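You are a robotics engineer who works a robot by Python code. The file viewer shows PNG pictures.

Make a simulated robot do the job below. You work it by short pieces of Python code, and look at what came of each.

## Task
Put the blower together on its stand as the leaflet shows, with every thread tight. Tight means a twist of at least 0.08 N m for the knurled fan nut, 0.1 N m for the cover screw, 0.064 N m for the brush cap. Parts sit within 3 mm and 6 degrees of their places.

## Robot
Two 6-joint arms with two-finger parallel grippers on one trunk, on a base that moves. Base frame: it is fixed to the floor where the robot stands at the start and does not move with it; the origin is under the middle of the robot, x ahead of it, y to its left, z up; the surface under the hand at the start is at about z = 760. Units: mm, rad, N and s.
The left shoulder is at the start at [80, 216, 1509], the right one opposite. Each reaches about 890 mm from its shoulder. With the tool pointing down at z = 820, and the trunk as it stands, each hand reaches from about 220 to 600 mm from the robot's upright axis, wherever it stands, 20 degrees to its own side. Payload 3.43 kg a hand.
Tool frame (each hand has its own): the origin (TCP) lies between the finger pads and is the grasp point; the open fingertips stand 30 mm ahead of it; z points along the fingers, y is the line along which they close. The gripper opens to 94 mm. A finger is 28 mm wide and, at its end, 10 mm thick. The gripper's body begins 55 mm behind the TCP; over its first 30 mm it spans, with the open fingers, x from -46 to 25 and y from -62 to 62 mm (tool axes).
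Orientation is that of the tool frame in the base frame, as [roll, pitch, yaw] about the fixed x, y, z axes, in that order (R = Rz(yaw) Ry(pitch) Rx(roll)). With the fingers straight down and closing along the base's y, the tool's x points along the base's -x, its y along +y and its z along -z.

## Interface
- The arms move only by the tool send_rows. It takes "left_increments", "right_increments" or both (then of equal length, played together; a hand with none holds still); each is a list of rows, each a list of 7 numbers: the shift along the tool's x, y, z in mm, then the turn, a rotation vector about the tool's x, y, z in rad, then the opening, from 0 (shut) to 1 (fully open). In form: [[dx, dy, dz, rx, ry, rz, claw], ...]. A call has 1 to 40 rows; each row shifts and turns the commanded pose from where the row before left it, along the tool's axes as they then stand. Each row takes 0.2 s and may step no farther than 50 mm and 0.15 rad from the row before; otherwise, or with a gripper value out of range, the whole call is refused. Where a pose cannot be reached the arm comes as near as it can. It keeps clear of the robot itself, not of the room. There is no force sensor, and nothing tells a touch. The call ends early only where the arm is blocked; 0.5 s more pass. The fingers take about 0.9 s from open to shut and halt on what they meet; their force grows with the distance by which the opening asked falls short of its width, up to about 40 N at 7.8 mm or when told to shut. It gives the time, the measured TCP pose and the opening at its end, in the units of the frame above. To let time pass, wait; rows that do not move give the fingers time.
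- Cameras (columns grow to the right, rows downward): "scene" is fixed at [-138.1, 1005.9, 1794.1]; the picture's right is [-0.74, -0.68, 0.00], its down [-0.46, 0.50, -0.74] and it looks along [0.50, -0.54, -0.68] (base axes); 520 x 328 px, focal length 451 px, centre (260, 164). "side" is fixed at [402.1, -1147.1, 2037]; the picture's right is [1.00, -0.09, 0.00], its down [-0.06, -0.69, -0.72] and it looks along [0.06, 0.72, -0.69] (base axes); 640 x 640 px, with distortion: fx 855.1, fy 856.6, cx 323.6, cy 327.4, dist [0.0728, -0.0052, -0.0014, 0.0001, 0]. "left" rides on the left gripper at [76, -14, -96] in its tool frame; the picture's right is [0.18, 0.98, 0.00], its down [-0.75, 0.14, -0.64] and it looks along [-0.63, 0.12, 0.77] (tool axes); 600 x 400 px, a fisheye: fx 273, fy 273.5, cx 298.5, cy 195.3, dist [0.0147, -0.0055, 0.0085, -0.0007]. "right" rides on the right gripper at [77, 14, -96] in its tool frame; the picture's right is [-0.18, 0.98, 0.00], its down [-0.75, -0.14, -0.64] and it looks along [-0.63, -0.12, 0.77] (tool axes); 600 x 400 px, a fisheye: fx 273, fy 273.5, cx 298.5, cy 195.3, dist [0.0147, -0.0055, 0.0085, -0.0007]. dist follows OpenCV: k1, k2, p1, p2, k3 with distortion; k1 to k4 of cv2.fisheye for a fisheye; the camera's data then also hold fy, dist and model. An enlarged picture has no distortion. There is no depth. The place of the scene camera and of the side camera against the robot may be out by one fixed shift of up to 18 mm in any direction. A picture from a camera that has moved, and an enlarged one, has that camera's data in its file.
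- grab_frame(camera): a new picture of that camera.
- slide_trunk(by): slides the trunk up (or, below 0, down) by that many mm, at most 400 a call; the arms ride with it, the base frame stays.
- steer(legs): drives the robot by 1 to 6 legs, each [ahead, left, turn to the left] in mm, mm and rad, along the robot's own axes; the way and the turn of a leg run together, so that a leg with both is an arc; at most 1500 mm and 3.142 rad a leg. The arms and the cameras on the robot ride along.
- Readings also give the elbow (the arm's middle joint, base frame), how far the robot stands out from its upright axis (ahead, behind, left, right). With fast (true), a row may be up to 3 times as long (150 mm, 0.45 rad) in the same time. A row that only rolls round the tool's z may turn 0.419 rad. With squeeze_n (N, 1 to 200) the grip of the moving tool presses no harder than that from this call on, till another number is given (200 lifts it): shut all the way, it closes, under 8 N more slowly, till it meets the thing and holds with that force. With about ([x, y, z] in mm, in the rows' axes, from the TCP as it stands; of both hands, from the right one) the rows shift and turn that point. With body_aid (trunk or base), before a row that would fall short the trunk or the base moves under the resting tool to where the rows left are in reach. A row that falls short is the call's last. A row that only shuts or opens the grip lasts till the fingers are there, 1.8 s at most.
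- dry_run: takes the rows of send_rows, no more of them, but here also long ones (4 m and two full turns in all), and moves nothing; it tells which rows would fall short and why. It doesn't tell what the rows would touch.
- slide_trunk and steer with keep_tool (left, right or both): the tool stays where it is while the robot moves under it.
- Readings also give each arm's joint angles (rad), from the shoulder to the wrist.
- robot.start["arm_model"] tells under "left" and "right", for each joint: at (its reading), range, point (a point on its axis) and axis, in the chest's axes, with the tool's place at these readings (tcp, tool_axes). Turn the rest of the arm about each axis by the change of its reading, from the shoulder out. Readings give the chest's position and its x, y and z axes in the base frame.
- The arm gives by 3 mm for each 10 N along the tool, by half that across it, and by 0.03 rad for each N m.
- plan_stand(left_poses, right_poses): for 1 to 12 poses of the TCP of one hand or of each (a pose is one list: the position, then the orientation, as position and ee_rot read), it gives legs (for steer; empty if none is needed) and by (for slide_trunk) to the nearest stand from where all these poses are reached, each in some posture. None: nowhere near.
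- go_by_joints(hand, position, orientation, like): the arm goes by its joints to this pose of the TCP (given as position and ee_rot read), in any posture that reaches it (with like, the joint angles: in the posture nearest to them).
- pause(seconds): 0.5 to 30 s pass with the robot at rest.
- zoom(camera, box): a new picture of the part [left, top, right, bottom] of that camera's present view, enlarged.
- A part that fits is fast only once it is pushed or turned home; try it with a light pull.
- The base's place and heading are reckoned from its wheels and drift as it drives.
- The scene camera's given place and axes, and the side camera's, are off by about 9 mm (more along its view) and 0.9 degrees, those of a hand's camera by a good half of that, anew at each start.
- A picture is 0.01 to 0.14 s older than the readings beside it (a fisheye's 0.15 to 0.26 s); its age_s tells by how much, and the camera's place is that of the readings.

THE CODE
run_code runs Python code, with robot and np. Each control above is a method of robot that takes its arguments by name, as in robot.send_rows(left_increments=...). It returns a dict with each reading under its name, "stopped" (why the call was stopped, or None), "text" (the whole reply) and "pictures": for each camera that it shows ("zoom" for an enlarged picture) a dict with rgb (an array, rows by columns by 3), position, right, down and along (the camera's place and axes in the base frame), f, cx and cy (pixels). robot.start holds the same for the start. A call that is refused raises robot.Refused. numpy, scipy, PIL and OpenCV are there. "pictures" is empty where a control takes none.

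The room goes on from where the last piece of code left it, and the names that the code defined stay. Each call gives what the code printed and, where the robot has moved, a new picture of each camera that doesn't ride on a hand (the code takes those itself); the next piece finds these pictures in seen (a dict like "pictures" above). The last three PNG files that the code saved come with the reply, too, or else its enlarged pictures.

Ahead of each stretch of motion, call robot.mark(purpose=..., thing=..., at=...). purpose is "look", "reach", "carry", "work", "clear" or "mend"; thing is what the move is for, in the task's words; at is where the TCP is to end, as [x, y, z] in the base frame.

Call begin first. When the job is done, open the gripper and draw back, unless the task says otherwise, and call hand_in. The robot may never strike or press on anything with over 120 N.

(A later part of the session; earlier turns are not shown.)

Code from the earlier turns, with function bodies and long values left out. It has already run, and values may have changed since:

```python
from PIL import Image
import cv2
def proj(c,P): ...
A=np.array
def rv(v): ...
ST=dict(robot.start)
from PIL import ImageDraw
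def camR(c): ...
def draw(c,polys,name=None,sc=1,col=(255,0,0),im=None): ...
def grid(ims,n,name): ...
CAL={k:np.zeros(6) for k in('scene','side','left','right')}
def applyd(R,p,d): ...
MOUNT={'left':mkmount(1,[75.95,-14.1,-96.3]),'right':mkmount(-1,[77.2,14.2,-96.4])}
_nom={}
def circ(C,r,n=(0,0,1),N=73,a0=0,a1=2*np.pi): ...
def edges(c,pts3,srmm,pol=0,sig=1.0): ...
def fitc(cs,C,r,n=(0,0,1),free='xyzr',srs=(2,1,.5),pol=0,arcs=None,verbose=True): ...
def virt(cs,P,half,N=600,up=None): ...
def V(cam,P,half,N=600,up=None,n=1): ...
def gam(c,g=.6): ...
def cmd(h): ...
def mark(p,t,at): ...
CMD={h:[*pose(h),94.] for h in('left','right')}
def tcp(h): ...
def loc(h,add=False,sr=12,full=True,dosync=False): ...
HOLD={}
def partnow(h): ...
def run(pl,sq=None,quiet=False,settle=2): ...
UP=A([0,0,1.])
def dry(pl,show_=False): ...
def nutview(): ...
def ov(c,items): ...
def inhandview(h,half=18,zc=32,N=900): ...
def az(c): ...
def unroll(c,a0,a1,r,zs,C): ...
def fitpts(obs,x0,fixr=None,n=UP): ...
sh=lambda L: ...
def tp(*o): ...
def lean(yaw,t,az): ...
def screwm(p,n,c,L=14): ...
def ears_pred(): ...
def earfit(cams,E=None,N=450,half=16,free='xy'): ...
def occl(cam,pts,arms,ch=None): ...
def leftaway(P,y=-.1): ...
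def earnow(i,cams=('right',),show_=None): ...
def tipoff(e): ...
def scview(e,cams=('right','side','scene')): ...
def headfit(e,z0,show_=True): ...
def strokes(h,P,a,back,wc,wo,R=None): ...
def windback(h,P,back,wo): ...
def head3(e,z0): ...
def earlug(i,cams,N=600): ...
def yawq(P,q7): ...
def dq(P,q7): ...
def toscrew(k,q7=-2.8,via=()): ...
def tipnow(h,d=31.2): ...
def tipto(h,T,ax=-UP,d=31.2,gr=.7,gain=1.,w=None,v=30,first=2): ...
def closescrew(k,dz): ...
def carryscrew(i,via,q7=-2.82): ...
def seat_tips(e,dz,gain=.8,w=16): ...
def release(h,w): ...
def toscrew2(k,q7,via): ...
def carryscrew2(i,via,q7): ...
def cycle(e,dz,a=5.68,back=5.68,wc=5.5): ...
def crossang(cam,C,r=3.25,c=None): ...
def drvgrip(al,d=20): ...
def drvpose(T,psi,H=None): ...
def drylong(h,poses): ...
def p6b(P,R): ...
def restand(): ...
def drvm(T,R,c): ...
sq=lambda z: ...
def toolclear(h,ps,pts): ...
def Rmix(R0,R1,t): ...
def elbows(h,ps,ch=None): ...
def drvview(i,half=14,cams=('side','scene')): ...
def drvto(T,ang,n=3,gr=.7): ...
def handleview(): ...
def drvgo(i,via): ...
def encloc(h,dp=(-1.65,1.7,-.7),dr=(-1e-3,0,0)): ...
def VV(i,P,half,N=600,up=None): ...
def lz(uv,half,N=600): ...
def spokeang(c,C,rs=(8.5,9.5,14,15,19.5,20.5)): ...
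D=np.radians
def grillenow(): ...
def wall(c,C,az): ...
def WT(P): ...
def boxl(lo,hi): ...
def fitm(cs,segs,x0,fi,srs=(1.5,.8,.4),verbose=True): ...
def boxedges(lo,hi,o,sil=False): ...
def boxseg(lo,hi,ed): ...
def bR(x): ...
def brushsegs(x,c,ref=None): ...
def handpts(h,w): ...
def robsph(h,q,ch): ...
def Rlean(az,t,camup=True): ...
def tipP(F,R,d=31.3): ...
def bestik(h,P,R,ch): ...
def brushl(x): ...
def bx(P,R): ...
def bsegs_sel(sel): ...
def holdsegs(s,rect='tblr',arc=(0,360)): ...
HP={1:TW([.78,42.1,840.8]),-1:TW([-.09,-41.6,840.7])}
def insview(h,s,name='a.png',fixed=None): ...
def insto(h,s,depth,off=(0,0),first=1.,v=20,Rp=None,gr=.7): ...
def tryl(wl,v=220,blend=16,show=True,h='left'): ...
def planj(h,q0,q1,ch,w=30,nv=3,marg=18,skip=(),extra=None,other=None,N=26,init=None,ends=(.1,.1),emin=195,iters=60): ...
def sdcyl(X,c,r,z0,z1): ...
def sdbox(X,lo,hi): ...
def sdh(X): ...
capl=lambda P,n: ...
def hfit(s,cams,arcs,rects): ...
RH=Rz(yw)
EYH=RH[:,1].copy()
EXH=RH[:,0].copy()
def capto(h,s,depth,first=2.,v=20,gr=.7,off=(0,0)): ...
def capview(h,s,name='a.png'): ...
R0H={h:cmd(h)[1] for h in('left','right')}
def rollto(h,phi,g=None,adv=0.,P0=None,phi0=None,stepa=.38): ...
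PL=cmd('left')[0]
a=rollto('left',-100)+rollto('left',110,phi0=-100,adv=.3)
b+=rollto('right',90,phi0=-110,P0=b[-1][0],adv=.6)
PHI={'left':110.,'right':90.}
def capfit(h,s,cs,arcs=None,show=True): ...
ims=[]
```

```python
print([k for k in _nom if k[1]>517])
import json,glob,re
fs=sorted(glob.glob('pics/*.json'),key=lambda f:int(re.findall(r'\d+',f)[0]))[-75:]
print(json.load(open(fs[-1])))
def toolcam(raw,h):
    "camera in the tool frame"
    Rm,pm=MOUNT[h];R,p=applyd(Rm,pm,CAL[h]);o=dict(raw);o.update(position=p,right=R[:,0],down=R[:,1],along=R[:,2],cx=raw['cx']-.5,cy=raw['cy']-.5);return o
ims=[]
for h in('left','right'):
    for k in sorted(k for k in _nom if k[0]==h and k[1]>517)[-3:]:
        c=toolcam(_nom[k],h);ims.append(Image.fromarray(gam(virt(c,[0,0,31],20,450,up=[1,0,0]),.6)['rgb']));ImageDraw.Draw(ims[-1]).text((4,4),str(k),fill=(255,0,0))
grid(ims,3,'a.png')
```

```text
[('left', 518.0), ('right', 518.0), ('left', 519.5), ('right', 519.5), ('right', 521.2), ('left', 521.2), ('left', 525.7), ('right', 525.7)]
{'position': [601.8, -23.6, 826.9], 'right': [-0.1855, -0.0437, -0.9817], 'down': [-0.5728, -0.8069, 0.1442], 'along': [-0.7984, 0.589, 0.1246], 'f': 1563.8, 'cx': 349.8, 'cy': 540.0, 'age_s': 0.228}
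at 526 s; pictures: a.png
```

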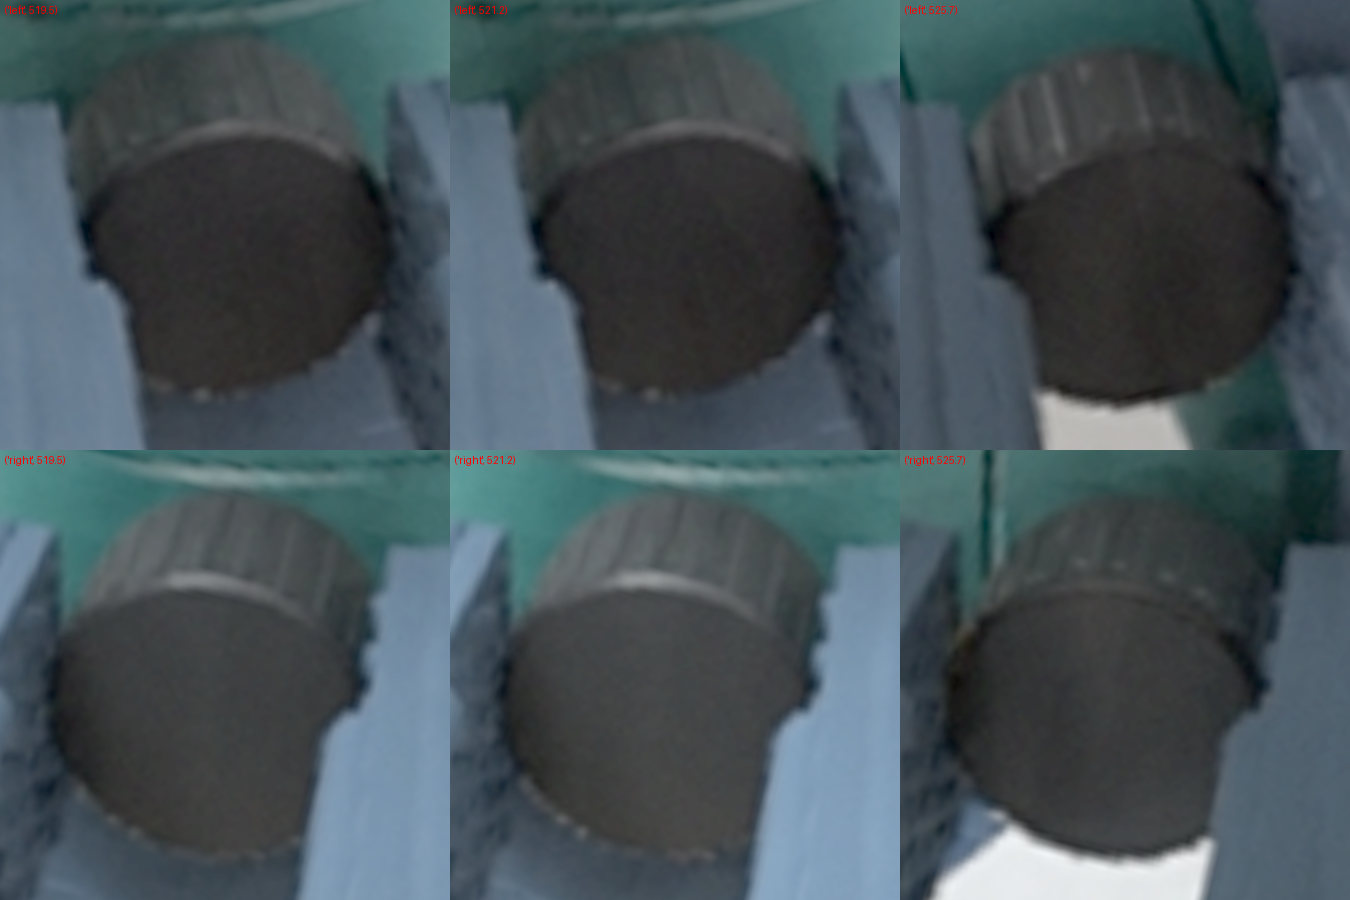

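```python
def loadp(f):
    j=json.load(open(f));o={k:(A(v,float) if isinstance(v,list) else v) for k,v in j.items()};o['rgb']=A(Image.open(f[:-5]+'.png').convert('RGB'));return o
def tooltiles(h,raw,nlast=120):
    fs=sorted(glob.glob('pics/*_zoom.json'),key=lambda f:int(re.findall(r'\d+',f)[0]))[-nlast:]
    tc=toolcam(raw,h);Q=camR(tc)@camR(raw).T;out=[]
    for f in fs:
        j=json.load(open(f))
        if np.linalg.norm(A(j['position'])-raw['position'])<.11 and np.linalg.norm(A(j['along'])-raw['along'])<.8:
            z=loadp(f);z.update(position=tc['position'],right=Q@z['right'],down=Q@z['down'],along=Q@z['along'],cx=z['cx']-.5,cy=z['cy']-.5);out.append(z)
    return [tc]+sorted(out,key=lambda z:z['f'])
def unr(h,t,zm):
    ts=tooltiles(h,_nom[(h,t)]);c=virt(ts,[0,0,31],20,900,up=[1,0,0])
    a,z=np.meshgrid(np.radians(np.linspace(-60,60,840)),np.linspace(zm+1,zm-19,200))
    X=np.c_[14*np.cos(a.ravel())+HOLD[h][0][0],14*np.sin(a.ravel())+HOLD[h][0][1],z.ravel()]
    uv=proj(c,X).reshape(200,840,2).astype(np.float32);im=cv2.remap(c['rgb'],uv[...,0],uv[...,1],cv2.INTER_LINEAR)
    return np.clip((im.astype(float)/np.median(im))**1.3*110,0,255).astype(np.uint8)
grid([unr('left',519.5,41.4),unr('right',521.2,39.1),unr('left',525.7,39.4),unr('right',525.7,38)],2,'a.png')
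```

```text
at 526 s; pictures: a.png
```

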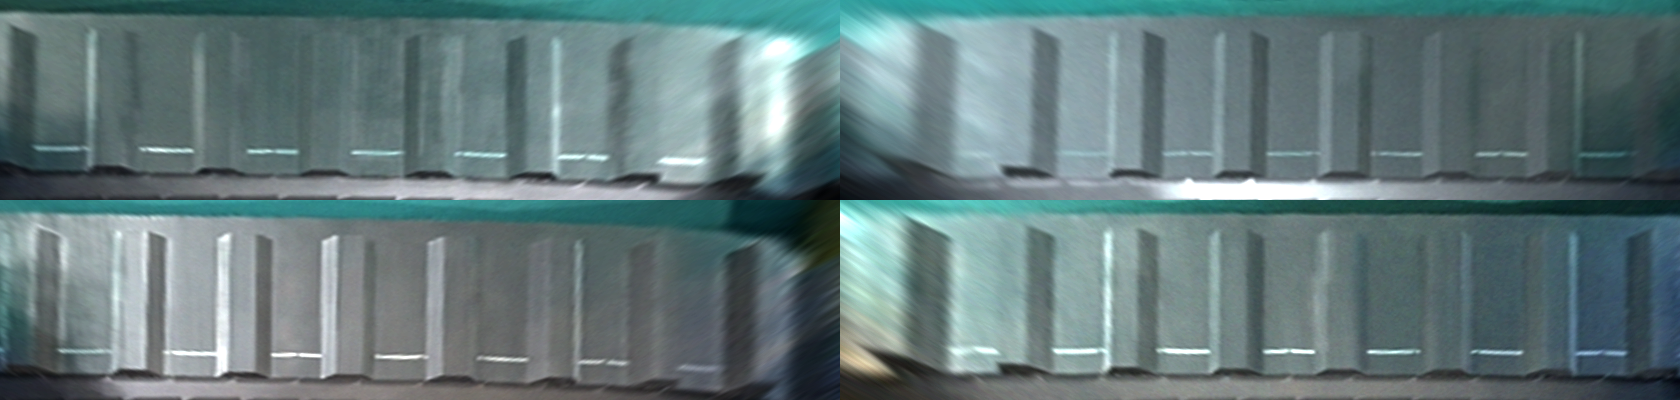

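```python
def slid(h,s,name=None):
    P,R=partnow(h);c=V(h,HP[s]+8*s*EYH,22,850,up=UP);p,Rr=tcp(h);best=[]
    for dz in np.arange(-3,3.01,.1):
        o=0
        for z,r,a0,a1 in((18.0,13.05,-65,65),(18.0,13.05,125,235),(0.3,13.7,-60,60)):
            t=np.radians(np.linspace(a0,a1,60));X=p+(np.c_[r*np.cos(t),r*np.sin(t),0*t]+[HOLD[h][0][0],HOLD[h][0][1],HOLD[h][0][2]+dz-z])@Rr.T
            e,nn,w,ok,ppm=edges(c,X,.12);o+=w.mean()
        best.append((o,dz))
    dz=max(best)[1];HOLD[h]=(HOLD[h][0]+[0,0,dz],HOLD[h][1]);Q,R=partnow(h);n=R[:,2]
    print(h,'slid',round(dz,2),'mouth in tool',HOLD[h][0].round(2),'mouth - holder',(RH.T@(Q-HP[s])).round(2))
    return draw(gam(c,.6),[circ(Q+.3*n,13.7,n),circ(Q+18*n,13.05,n)]),c
_,cl0=slid('left',1);_,cr0=slid('right',-1)
pl={}
for h,s in(('left',1),('right',-1)):
    P,R=cmd(h);pl[h]=[(P+s*EYH*t,R,22.5) for t in(1,2.2)]
run(pl,settle=4)
loc('left');loc('right');i1,cl1=slid('left',1);i2,cr1=slid('right',-1)
grid([gam(cl0,.6),i1,gam(cr0,.6),i2],2,'a.png')
```

```text
left slid -2.0 mouth in tool [-0.09  0.35 39.42] mouth - holder [-0.67 -2.36  0.18]
right slid -1.1 mouth in tool [ 0.35 -0.09 37.98] mouth - holder [0.33 2.57 0.09]
left t 527.0 pos [471.2 202.2 842.1] err [ 0.2 -2.   1.8] [ 2. -1. -1.] w 26.6 q [ 0.59 -0.05  0.    1.12  1.4  -1.88 -0.88] chest z 1389.2
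right t 527.0 pos [507.8  54.5 841.6] err [-0.8  5.4  0.2] [3. 8. 1.] w 26.7 q [-0.1   0.24  0.    0.76  1.5  -1.68  2.57] chest z 1389.2
loc left (8, 0.3, array([0.25, 0.09, 0.15])) d [-2.1  -0.21 -2.26] [-2.3 -7.5  4.2] tcp [469.87 202.69 840.88] -cmd [-1.17 -1.57  0.62] [-2.1 -7.2  2.9]
loc right (10, 0.16, array([0.19, 0.3 , 0.16])) d [ 1.06 -2.27 -1.14] [-2.8 -0.3  0.3] tcp [508.03  51.13 840.71] -cmd [-0.57  2.04 -0.7 ] [ 1.7  7.7 -0.2]
left slid -0.2 mouth in tool [-0.09  0.35 39.22] mouth - holder [-0.53 -2.11  0.17]
right slid 0.0 mouth in tool [ 0.35 -0.09 37.98] mouth - holder [0.39 2.53 0.17]
at 527 s; pictures: scene, side, a.png
```

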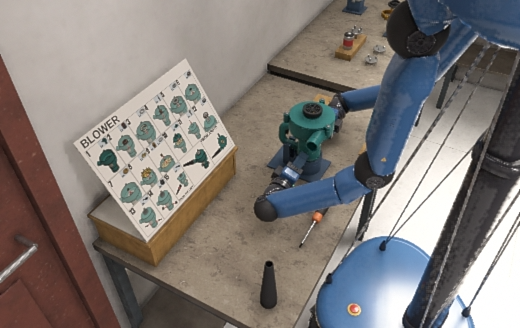

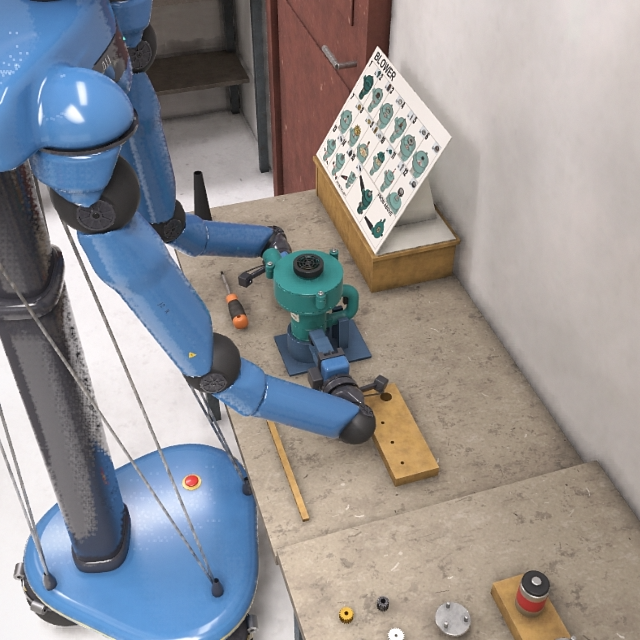

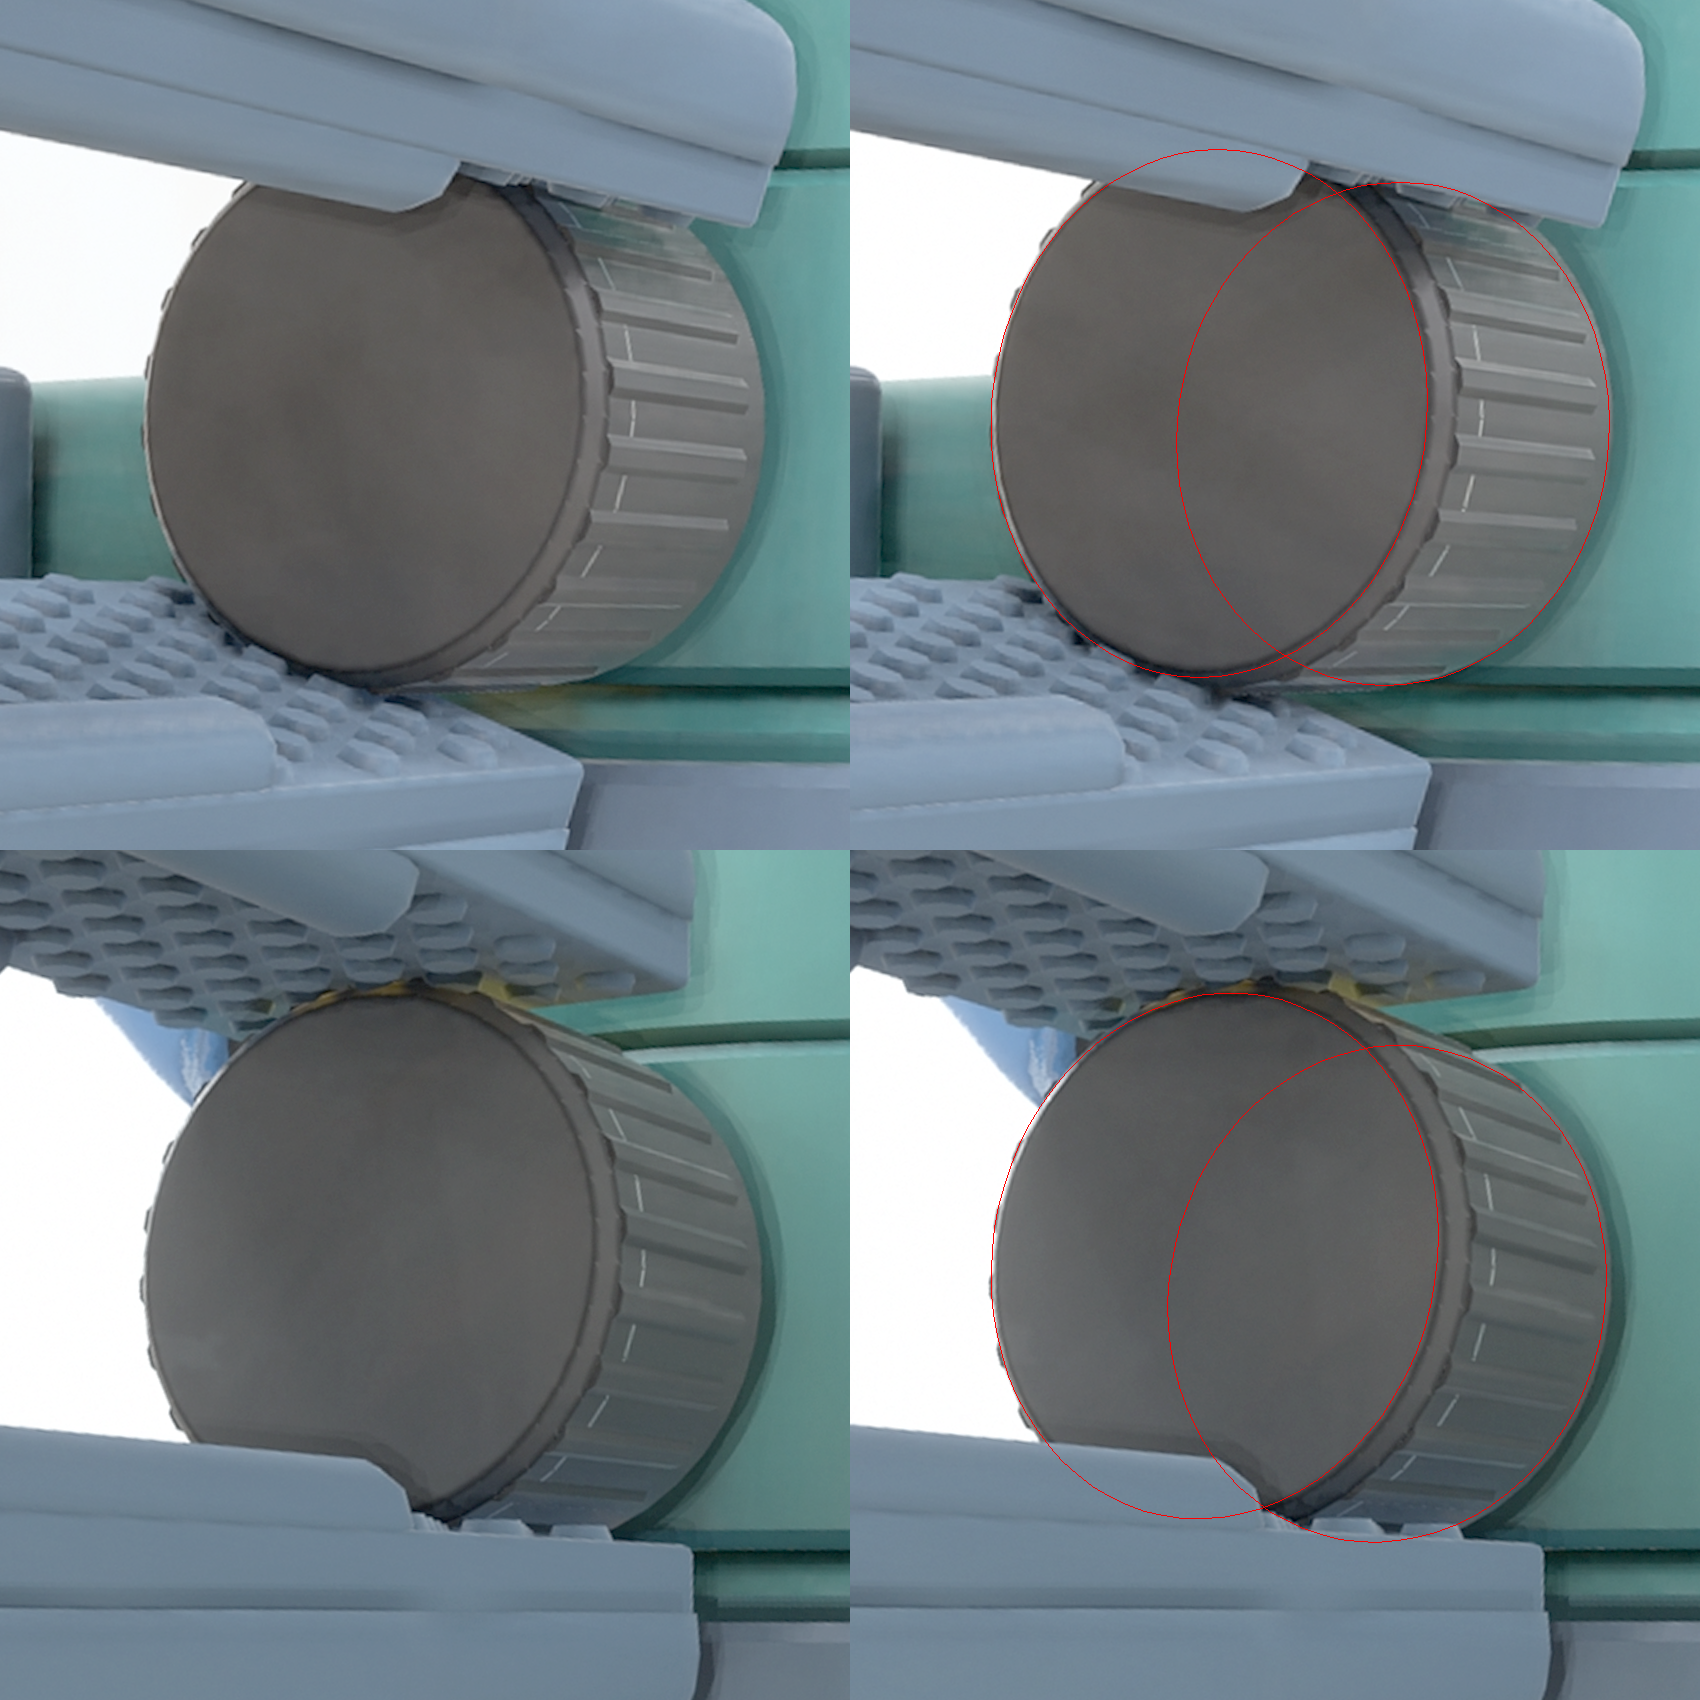

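```python
pl={}
for h in('left','right'):
    P,R=cmd(h);pl[h]=[(P,R,37),(P,R,37)]+rollto(h,0,g=37)
run(pl,settle=4);PHI={'left':0.,'right':0.}
CAPM={}
def capmeas(name='a.png'):
    ims=[]
    for h,s in(('left',1),('right',-1)):
        loc(h);M0=CAPM.get(s,HP[s]-s*2.5*EYH);cs=[V(c,HP[s]+6*s*EYH,22,600,up=UP) for c in(h,'scene' if s>0 else 'side')]
        def segs(x,c,ref=None):
            o=[]
            for z,r,arcs in((18.0,13.05,((35,145),(215,325))),(0.3,13.7,((45,135),))):
                for a0,a1 in arcs:
                    t=np.radians(np.arange(a0,a1+1,10.));p=x[:3]+s*z*EYH+r*np.outer(np.cos(t),EXH)+r*np.outer(np.sin(t),UP);o+=list(zip(p[:-1],p[1:]))
            return o
        x=fitm(cs,segs,np.r_[M0[:2],840.75],[0,1],srs=(1.2,.6,.3),verbose=False);CAPM[s]=x[:3]
        P,R=tcp(h);print(h,'mouth T',WT(x[:3]).round(2),'in tool',(R.T@(x[:3]-P)).round(2),'tool axis',(RH.T@R[:,2]).round(3))
        ims+=[draw(gam(c,.6),[A(q) for q in segs(x,c)]) for c in cs]
    print('mouth to mouth',np.linalg.norm(CAPM[1]-CAPM[-1]).round(2));grid(ims,2,name)
capmeas()
```

```text
left t 530.2 pos [470.2 205.8 841.5] err [-0.8  1.6  1.2] [ 4.  1. -4.] w 36.7 q [ 0.6  -0.04  0.    1.12  1.39 -1.89  1.04] chest z 1388.8
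right t 530.2 pos [509.6  51.5 840.8] err [ 1.   2.4 -0.6] [-2.  3. -0.] w 36.8 q [-0.1   0.24  0.    0.76  1.49 -1.68  0.99] chest z 1388.8
loc left (157, 0.12, array([0.04, 0.03, 0.03])) d [-1.56  0.09 -1.24] [-0.5  1.6 -0.9] tcp [470.55 206.22 840.85] -cmd [-0.49  1.96  0.58] [ 2.   2.3 -3.1]
left mouth T [ -0.01  37.89 840.75] in tool [-0.26  0.86 44.02] tool axis [ 0.003 -1.     0.004]
loc right (118, 0.11, array([0.06, 0.04, 0.04])) d [ 1.9  -2.88 -1.16] [ 0.9 -2.3 -1.9] tcp [508.65  49.5  839.28] -cmd [ 0.05  0.41 -2.12] [-1.1  2.8 -1.7]
right mouth T [  0.73 -38.96 840.75] in tool [ 1.55  0.   40.41] tool axis [-0.001  1.    -0.002]
mouth to mouth 76.85
at 530 s; pictures: scene, side, a.png
```

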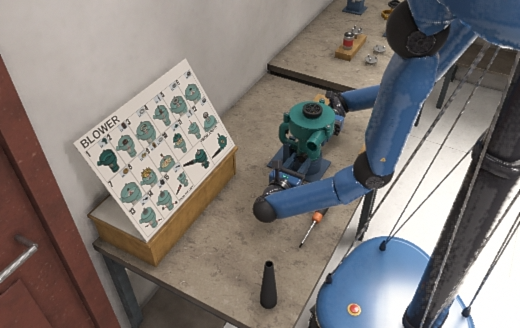

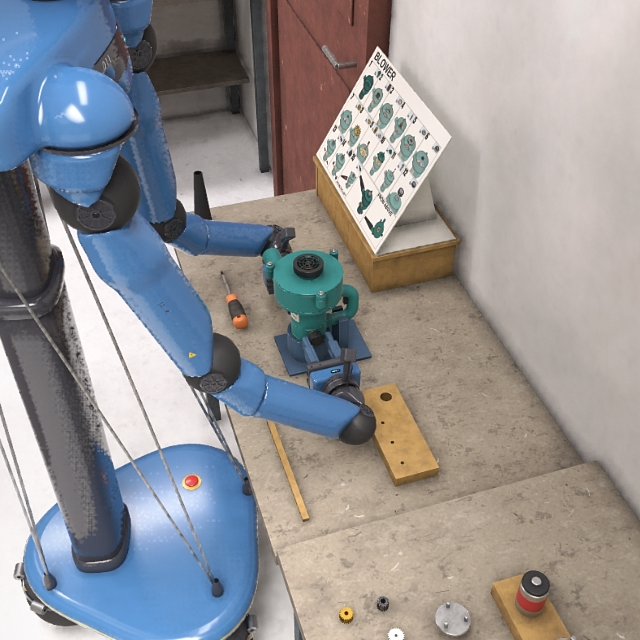

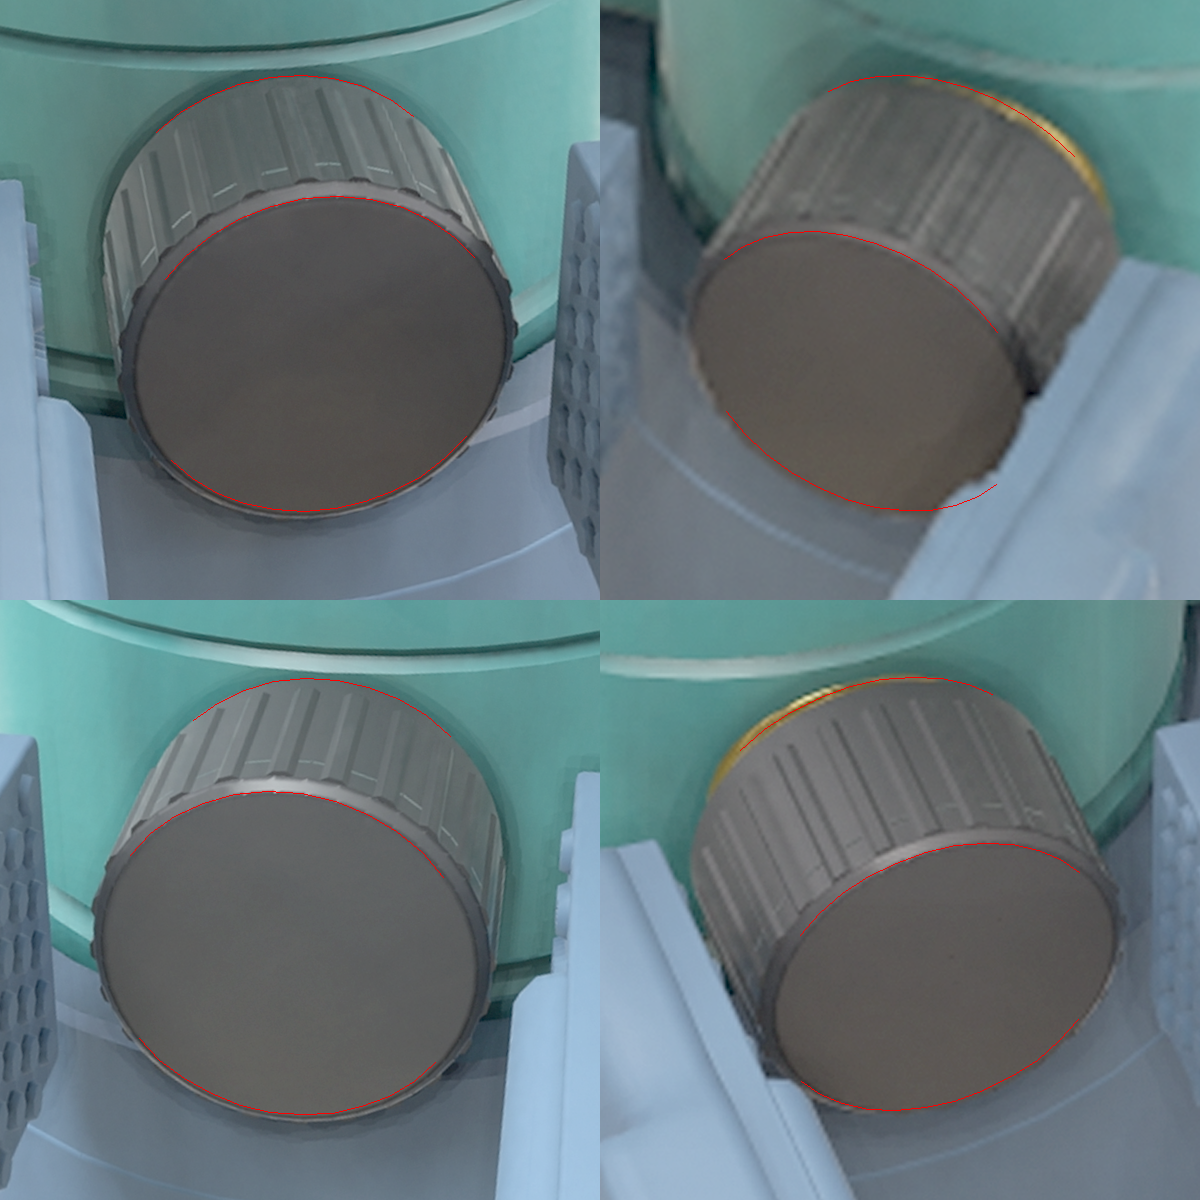

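```python
LO={'left':-100.,'right':-105.};HI={'left':110.,'right':90.};SG={'left':1,'right':-1}
PW={}
for h,s in SG.items():
    P,R=tcp(h);d=31.5 if h=='left' else 31.2;tip=P+d*R[:,2];T_=CAPM[s]+s*EYH*(47.8-abs(WT(CAPM[s])[1]));e=T_-tip;ax=(e@EYH)*EYH
    PW[h]=cmd(h)[0]+ax+.75*(e-ax);print(h,(RH.T@e).round(2))
def capstroke(hs,adv=.6,wc=22.5,first=False,hi=None):
    pl={}
    for h in hs:
        P,R=cmd(h);ps=[]
        if not first: ps+=[(P,R,37),(P,R,37)]
        ps+=[(PW[h],R,37)] if np.linalg.norm(PW[h]-P)>.01 else []
        ps+=rollto(h,LO[h],g=37,P0=PW[h]);pl[h]=ps
    n=max(len(v) for v in pl.values())
    for h in hs:
        ps=pl[h]+[pl[h][-1]]*(n-len(pl[h]));P,R,_=ps[-1];H=(hi or HI)[h]
        ps+=[(P,R,wc),(P,R,wc)]+rollto(h,H,g=wc,P0=P,phi0=LO[h],adv=adv if np.isscalar(adv) else adv[h]);pl[h]=ps
    run(pl,settle=4)
    for h in hs: PHI[h]=(hi or HI)[h];PW[h]=cmd(h)[0]
STRIP={'left':[unr('left',525.7,39.4)],'right':[unr('right',525.7,38)]}
def ribs(hs):
    for h in hs:
        s=SG[h];loc(h);HOLD[h]=(A([0,0,40.5]),HOLD[h][1]);slid(h,s);STRIP[h].append(unr(h,ST['time_s'],HOLD[h][0][2]))
    n=max(len(v) for v in STRIP.values());blank=np.zeros((200,840,3),np.uint8)
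    grid([STRIP[h][i] if i<len(STRIP[h]) else blank for i in range(n) for h in('left','right')],2,'a.png')
capstroke(['left','right'],first=True)
ribs(['left','right'])
```

```text
left [-0.83 -2.61 -0.21]
right [-0.    0.37  1.53]
left t 536.1 pos [471.2 200.8 841.2] err [-0.  -0.2  1.1] [-5. -1. -6.] w 26.6 q [ 0.58 -0.05  0.    1.11  1.4  -1.88 -0.88] chest z 1388.8
right t 536.1 pos [508.8  51.9 842.4] err [ 0.4  1.9 -0.2] [-2.  2.  1.] w 27.2 q [-0.1   0.23  0.    0.78  1.5  -1.68  2.57] chest z 1388.8
loc left (15, 0.14, array([0.18, 0.1 , 0.1 ])) d [-1.39 -1.16 -2.26] [-0.4 -0.  -1.1] tcp [470.25 201.78 840.34] -cmd [-0.95  0.78  0.22] [-3.5 -0.6 -6.6]
left slid -2.1 mouth in tool [ 0.   0.  38.4] mouth - holder [-0.95 -2.27 -0.1 ]
loc right (12, 0.08, array([0.19, 0.26, 0.15])) d [ 1.44 -2.03 -0.84] [-2.8 -0.3  0.9] tcp [507.45  50.67 841.13] -cmd [-0.91  0.63 -1.42] [-5.3  2.1  1.5]
right slid -0.9 mouth in tool [ 0.   0.  39.6] mouth - holder [-0.71  3.83  0.18]
at 536 s; pictures: scene, side, a.png
```

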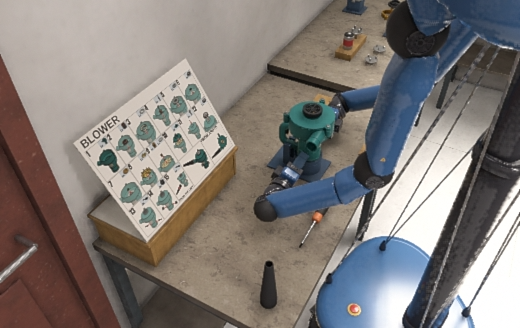

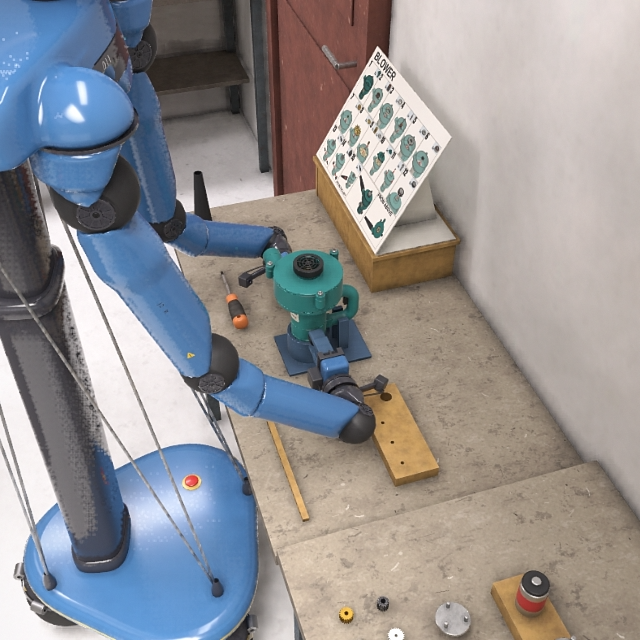

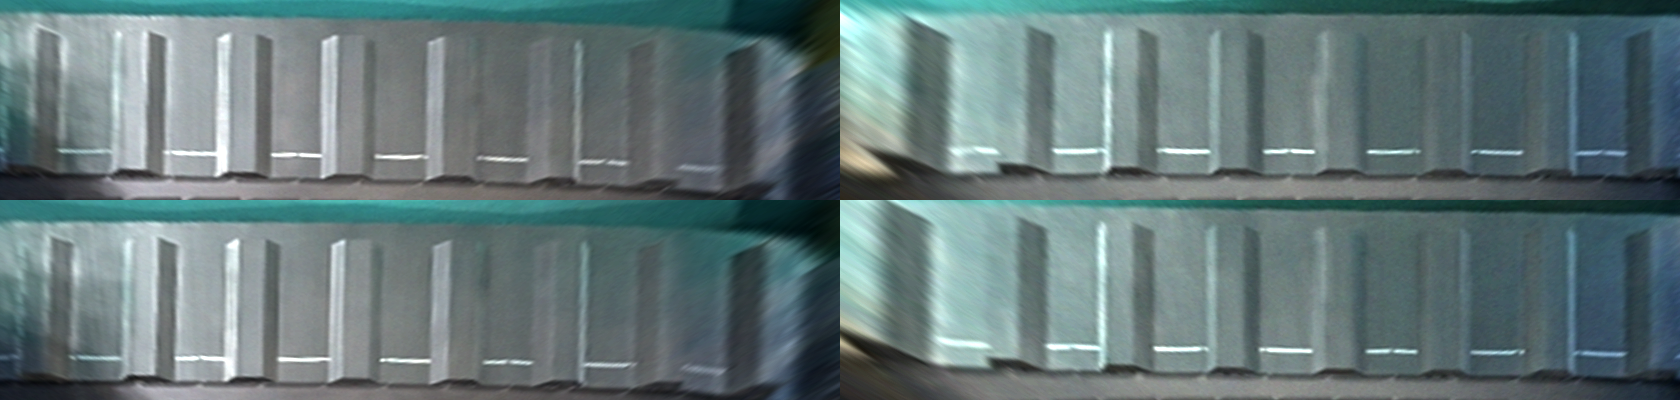

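```python
for h,s in SG.items(): PW[h]=PW[h]+s*.6*EYH
capstroke(['left','right'])
ribs(['left','right'])
```

```text
left t 543.7 pos [471.2 200.3 841.4] err [-0.  -0.7  1.3] [ 2. -8.  1.] w 26.7 q [ 0.58 -0.05  0.    1.12  1.4  -1.87 -0.88] chest z 1390.1
right t 543.7 pos [507.4  52.6 842. ] err [-1.   2.6 -0.6] [-0.  7.  5.] w 27.2 q [-0.1   0.24  0.    0.76  1.5  -1.69  2.57] chest z 1390.1
loc left (15, 0.12, array([0.22, 0.11, 0.12])) d [-1.41  1.34 -1.53] [ 0.4  0.8 -2.7] tcp [470.31 201.36 840.53] -cmd [-0.89  0.37  0.41] [ 1.9 -7.  -0.5]
left slid -1.4 mouth in tool [ 0.   0.  39.1] mouth - holder [-0.76 -3.39 -0.04]
loc right (13, 0.12, array([0.12, 0.14, 0.14])) d [ 1.12 -1.78  0.18] [ 1.3 -2.7 -1.1] tcp [508.11  50.54 840.91] -cmd [-0.25  0.51 -1.64] [-0.5  3.8  3.2]
right slid -0.4 mouth in tool [ 0.   0.  40.1] mouth - holder [-0.16  4.06  0.16]
at 544 s; pictures: scene, side, a.png
```

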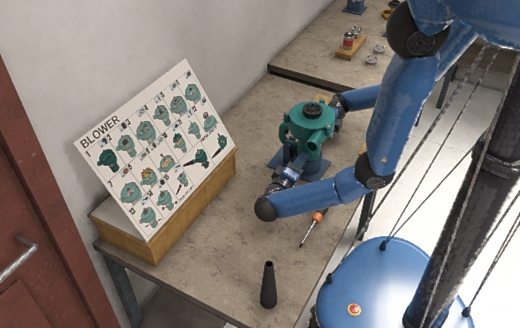

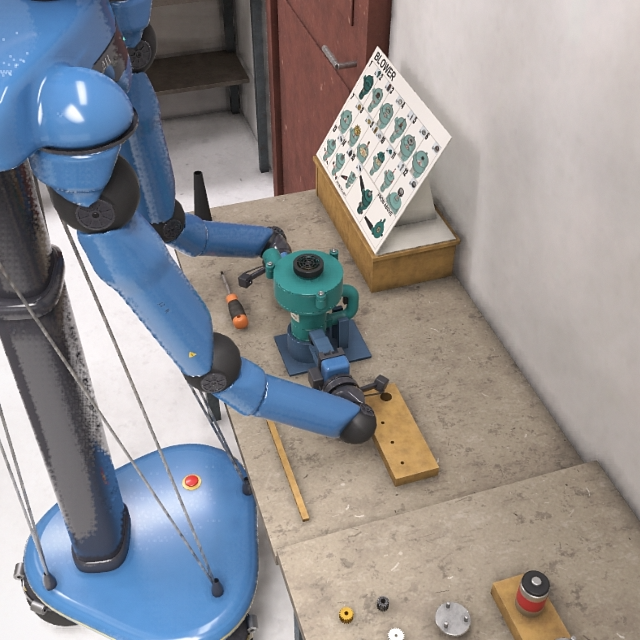

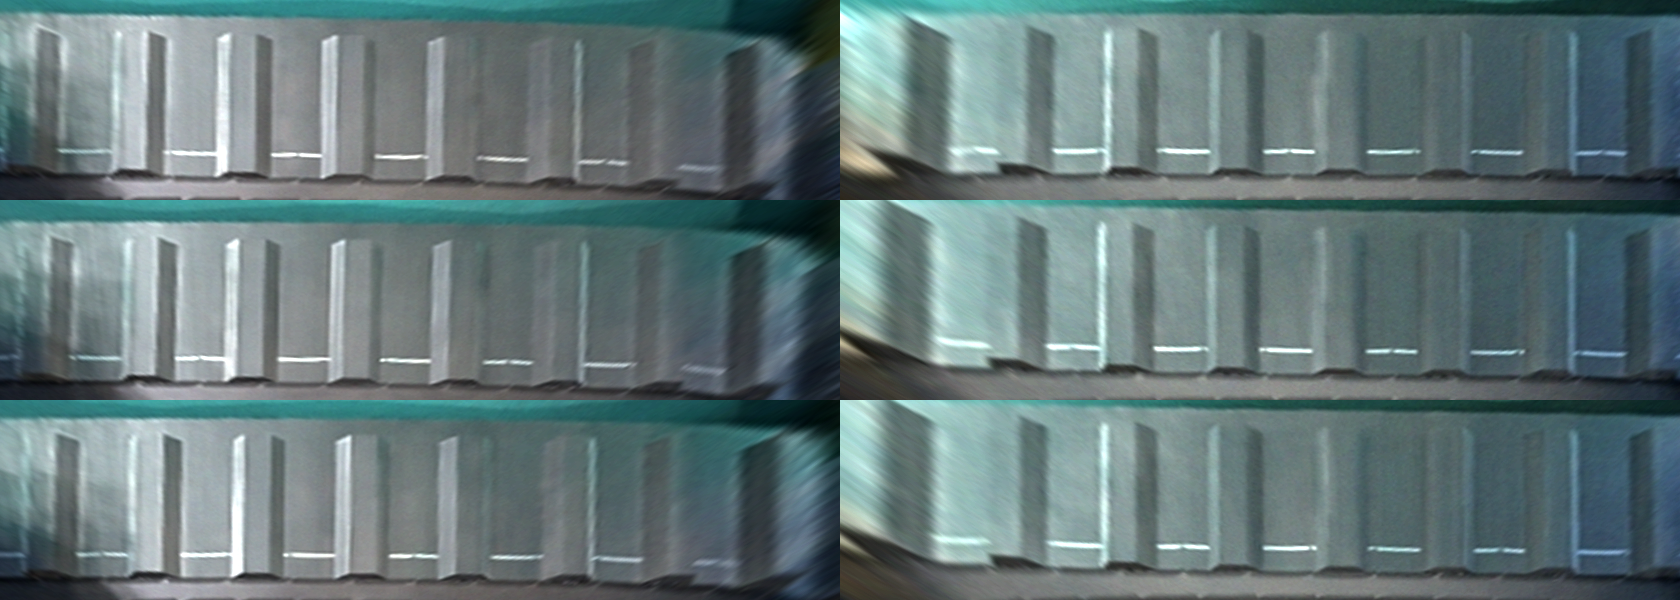

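```python
PW['left']=PW['left']+.9*EYH;PW['right']=PW['right']-.6*EYH
capstroke(['left','right'])
ribs(['left','right'])
```

```text
left t 551.3 pos [470.9 201.5 842.1] err [-0.2  0.2  2. ] [ 5. -5. -4.] w 27.3 q [ 0.58 -0.05  0.    1.12  1.4  -1.88 -0.88] chest z 1390.1
right t 551.3 pos [507.8  52.7 842. ] err [-0.6  2.7 -0.6] [-1.  1.  2.] w 27.1 q [-0.1   0.24  0.    0.76  1.5  -1.68  2.56] chest z 1390.1
loc left (78, 0.16, array([0.06, 0.07, 0.04])) d [-1.05 -0.51 -0.59] [-1.1 -0.3 -2.9] tcp [469.82 201.24 840.39] -cmd [-1.32 -0.05  0.27] [ 4.2 -4.3 -6.1]
left slid -1.9 mouth in tool [ 0.   0.  38.6] mouth - holder [-1.49 -2.9  -0.29]
loc right (13, 0.12, array([0.15, 0.2 , 0.18])) d [ 1.53 -2.73 -0.11] [ 0.9 -1.6 -0.4] tcp [508.71  50.44 841.02] -cmd [ 0.35  0.4  -1.53] [ 0.5 -1.3  0.1]
right slid -0.9 mouth in tool [ 0.   0.  39.6] mouth - holder [0.52 3.31 0.26]
at 551 s; pictures: scene, side, a.png
```

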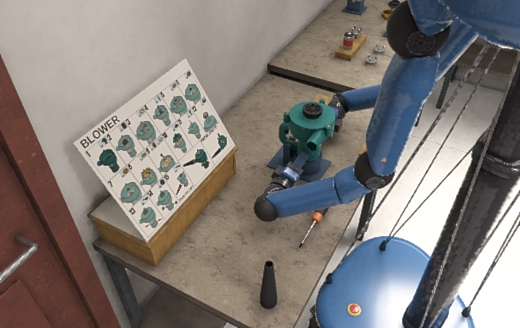

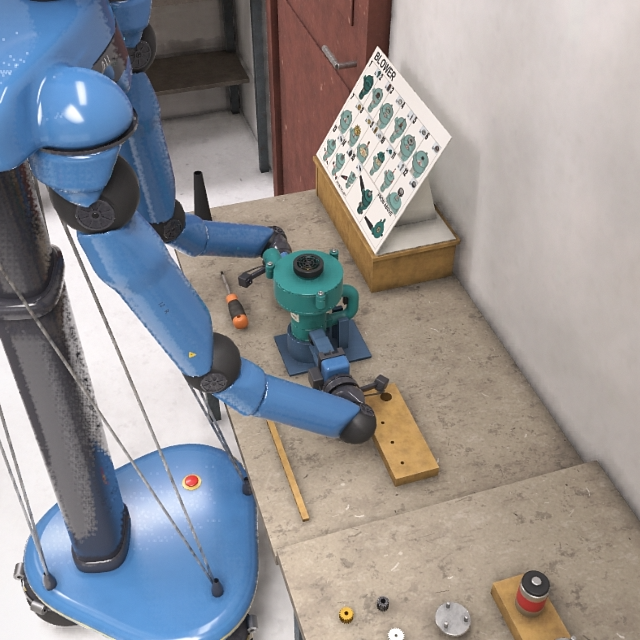

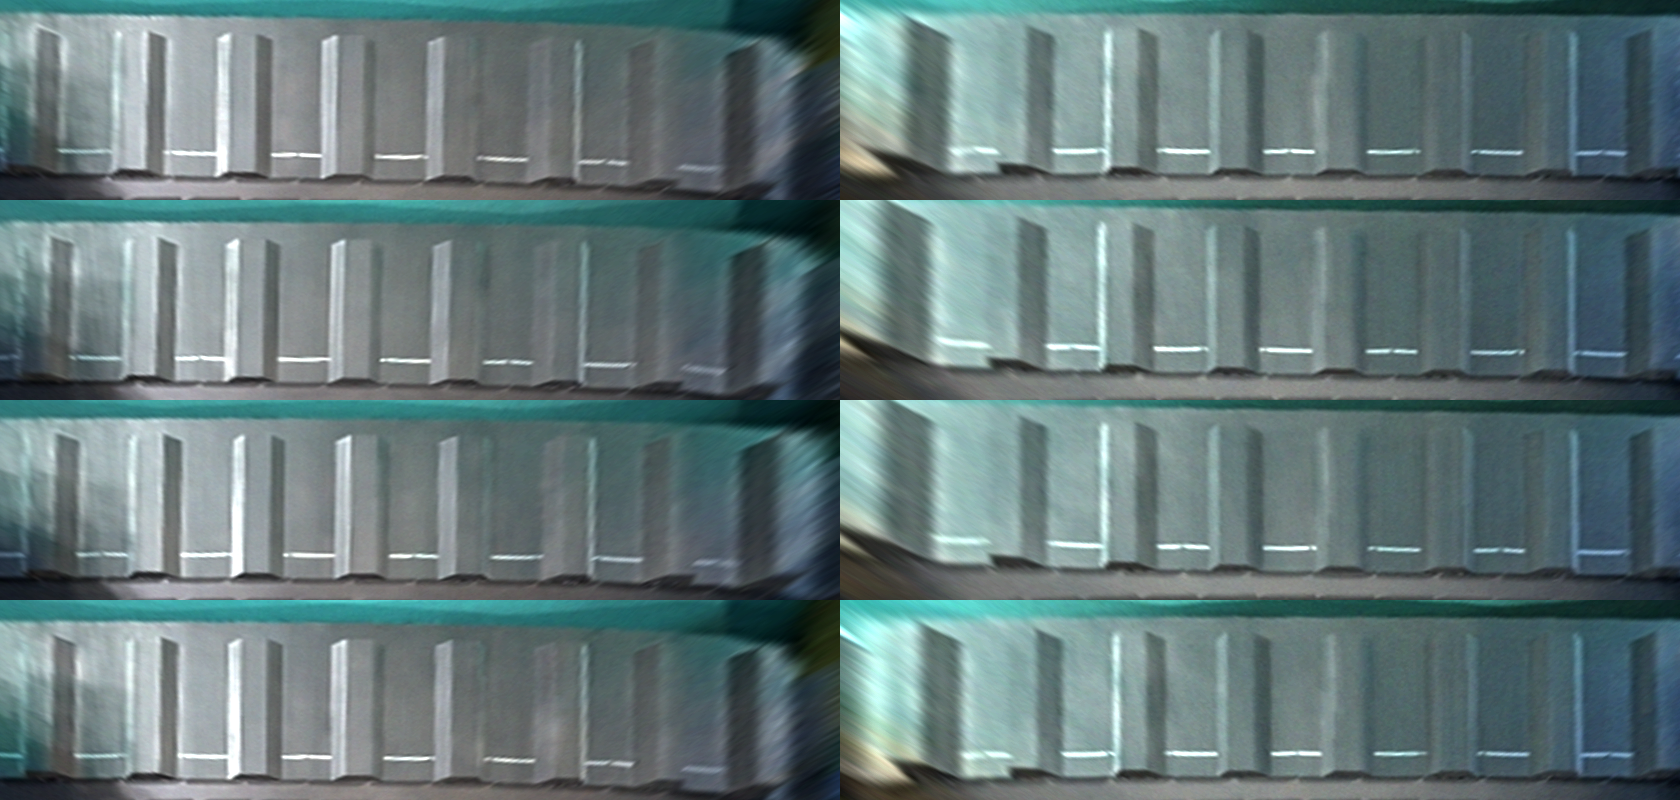

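```python
PW['left']=PW['left']+.8*EYH;PW['right']=PW['right']-.6*EYH
capstroke(['left','right'])
ribs(['left','right'])
```

```text
left t 558.9 pos [471.3 201.6 842.1] err [0.2 0.1 2. ] [ 1. -3. -5.] w 27.3 q [ 0.58 -0.05  0.    1.12  1.4  -1.88 -0.88] chest z 1390.0
right t 558.9 pos [507.6  52.5 842. ] err [-0.8  2.5 -0.6] [ 2. -1.  4.] w 27.1 q [-0.1   0.24  0.    0.75  1.5  -1.69  2.56] chest z 1390.0
loc left (76, 0.14, array([0.06, 0.07, 0.04])) d [-1.06 -0.4  -0.6 ] [-0.8 -0.1 -2.7] tcp [470.19 201.34 840.46] -cmd [-0.9  -0.15  0.34] [ 1.4 -0.3 -5.4]
left slid -0.8 mouth in tool [ 0.   0.  39.7] mouth - holder [-1.07 -3.99 -0.15]
loc right (13, 0.11, array([0.17, 0.25, 0.16])) d [ 0.76 -2.24 -0.5 ] [-1.4 -1.1  0.5] tcp [508.48  50.53 840.93] -cmd [ 0.12  0.5  -1.62] [ 0.4 -1.5  1.7]
right slid -0.1 mouth in tool [ 0.   0.  40.4] mouth - holder [0.24 4.26 0.16]
at 559 s; pictures: scene, side, a.png
```

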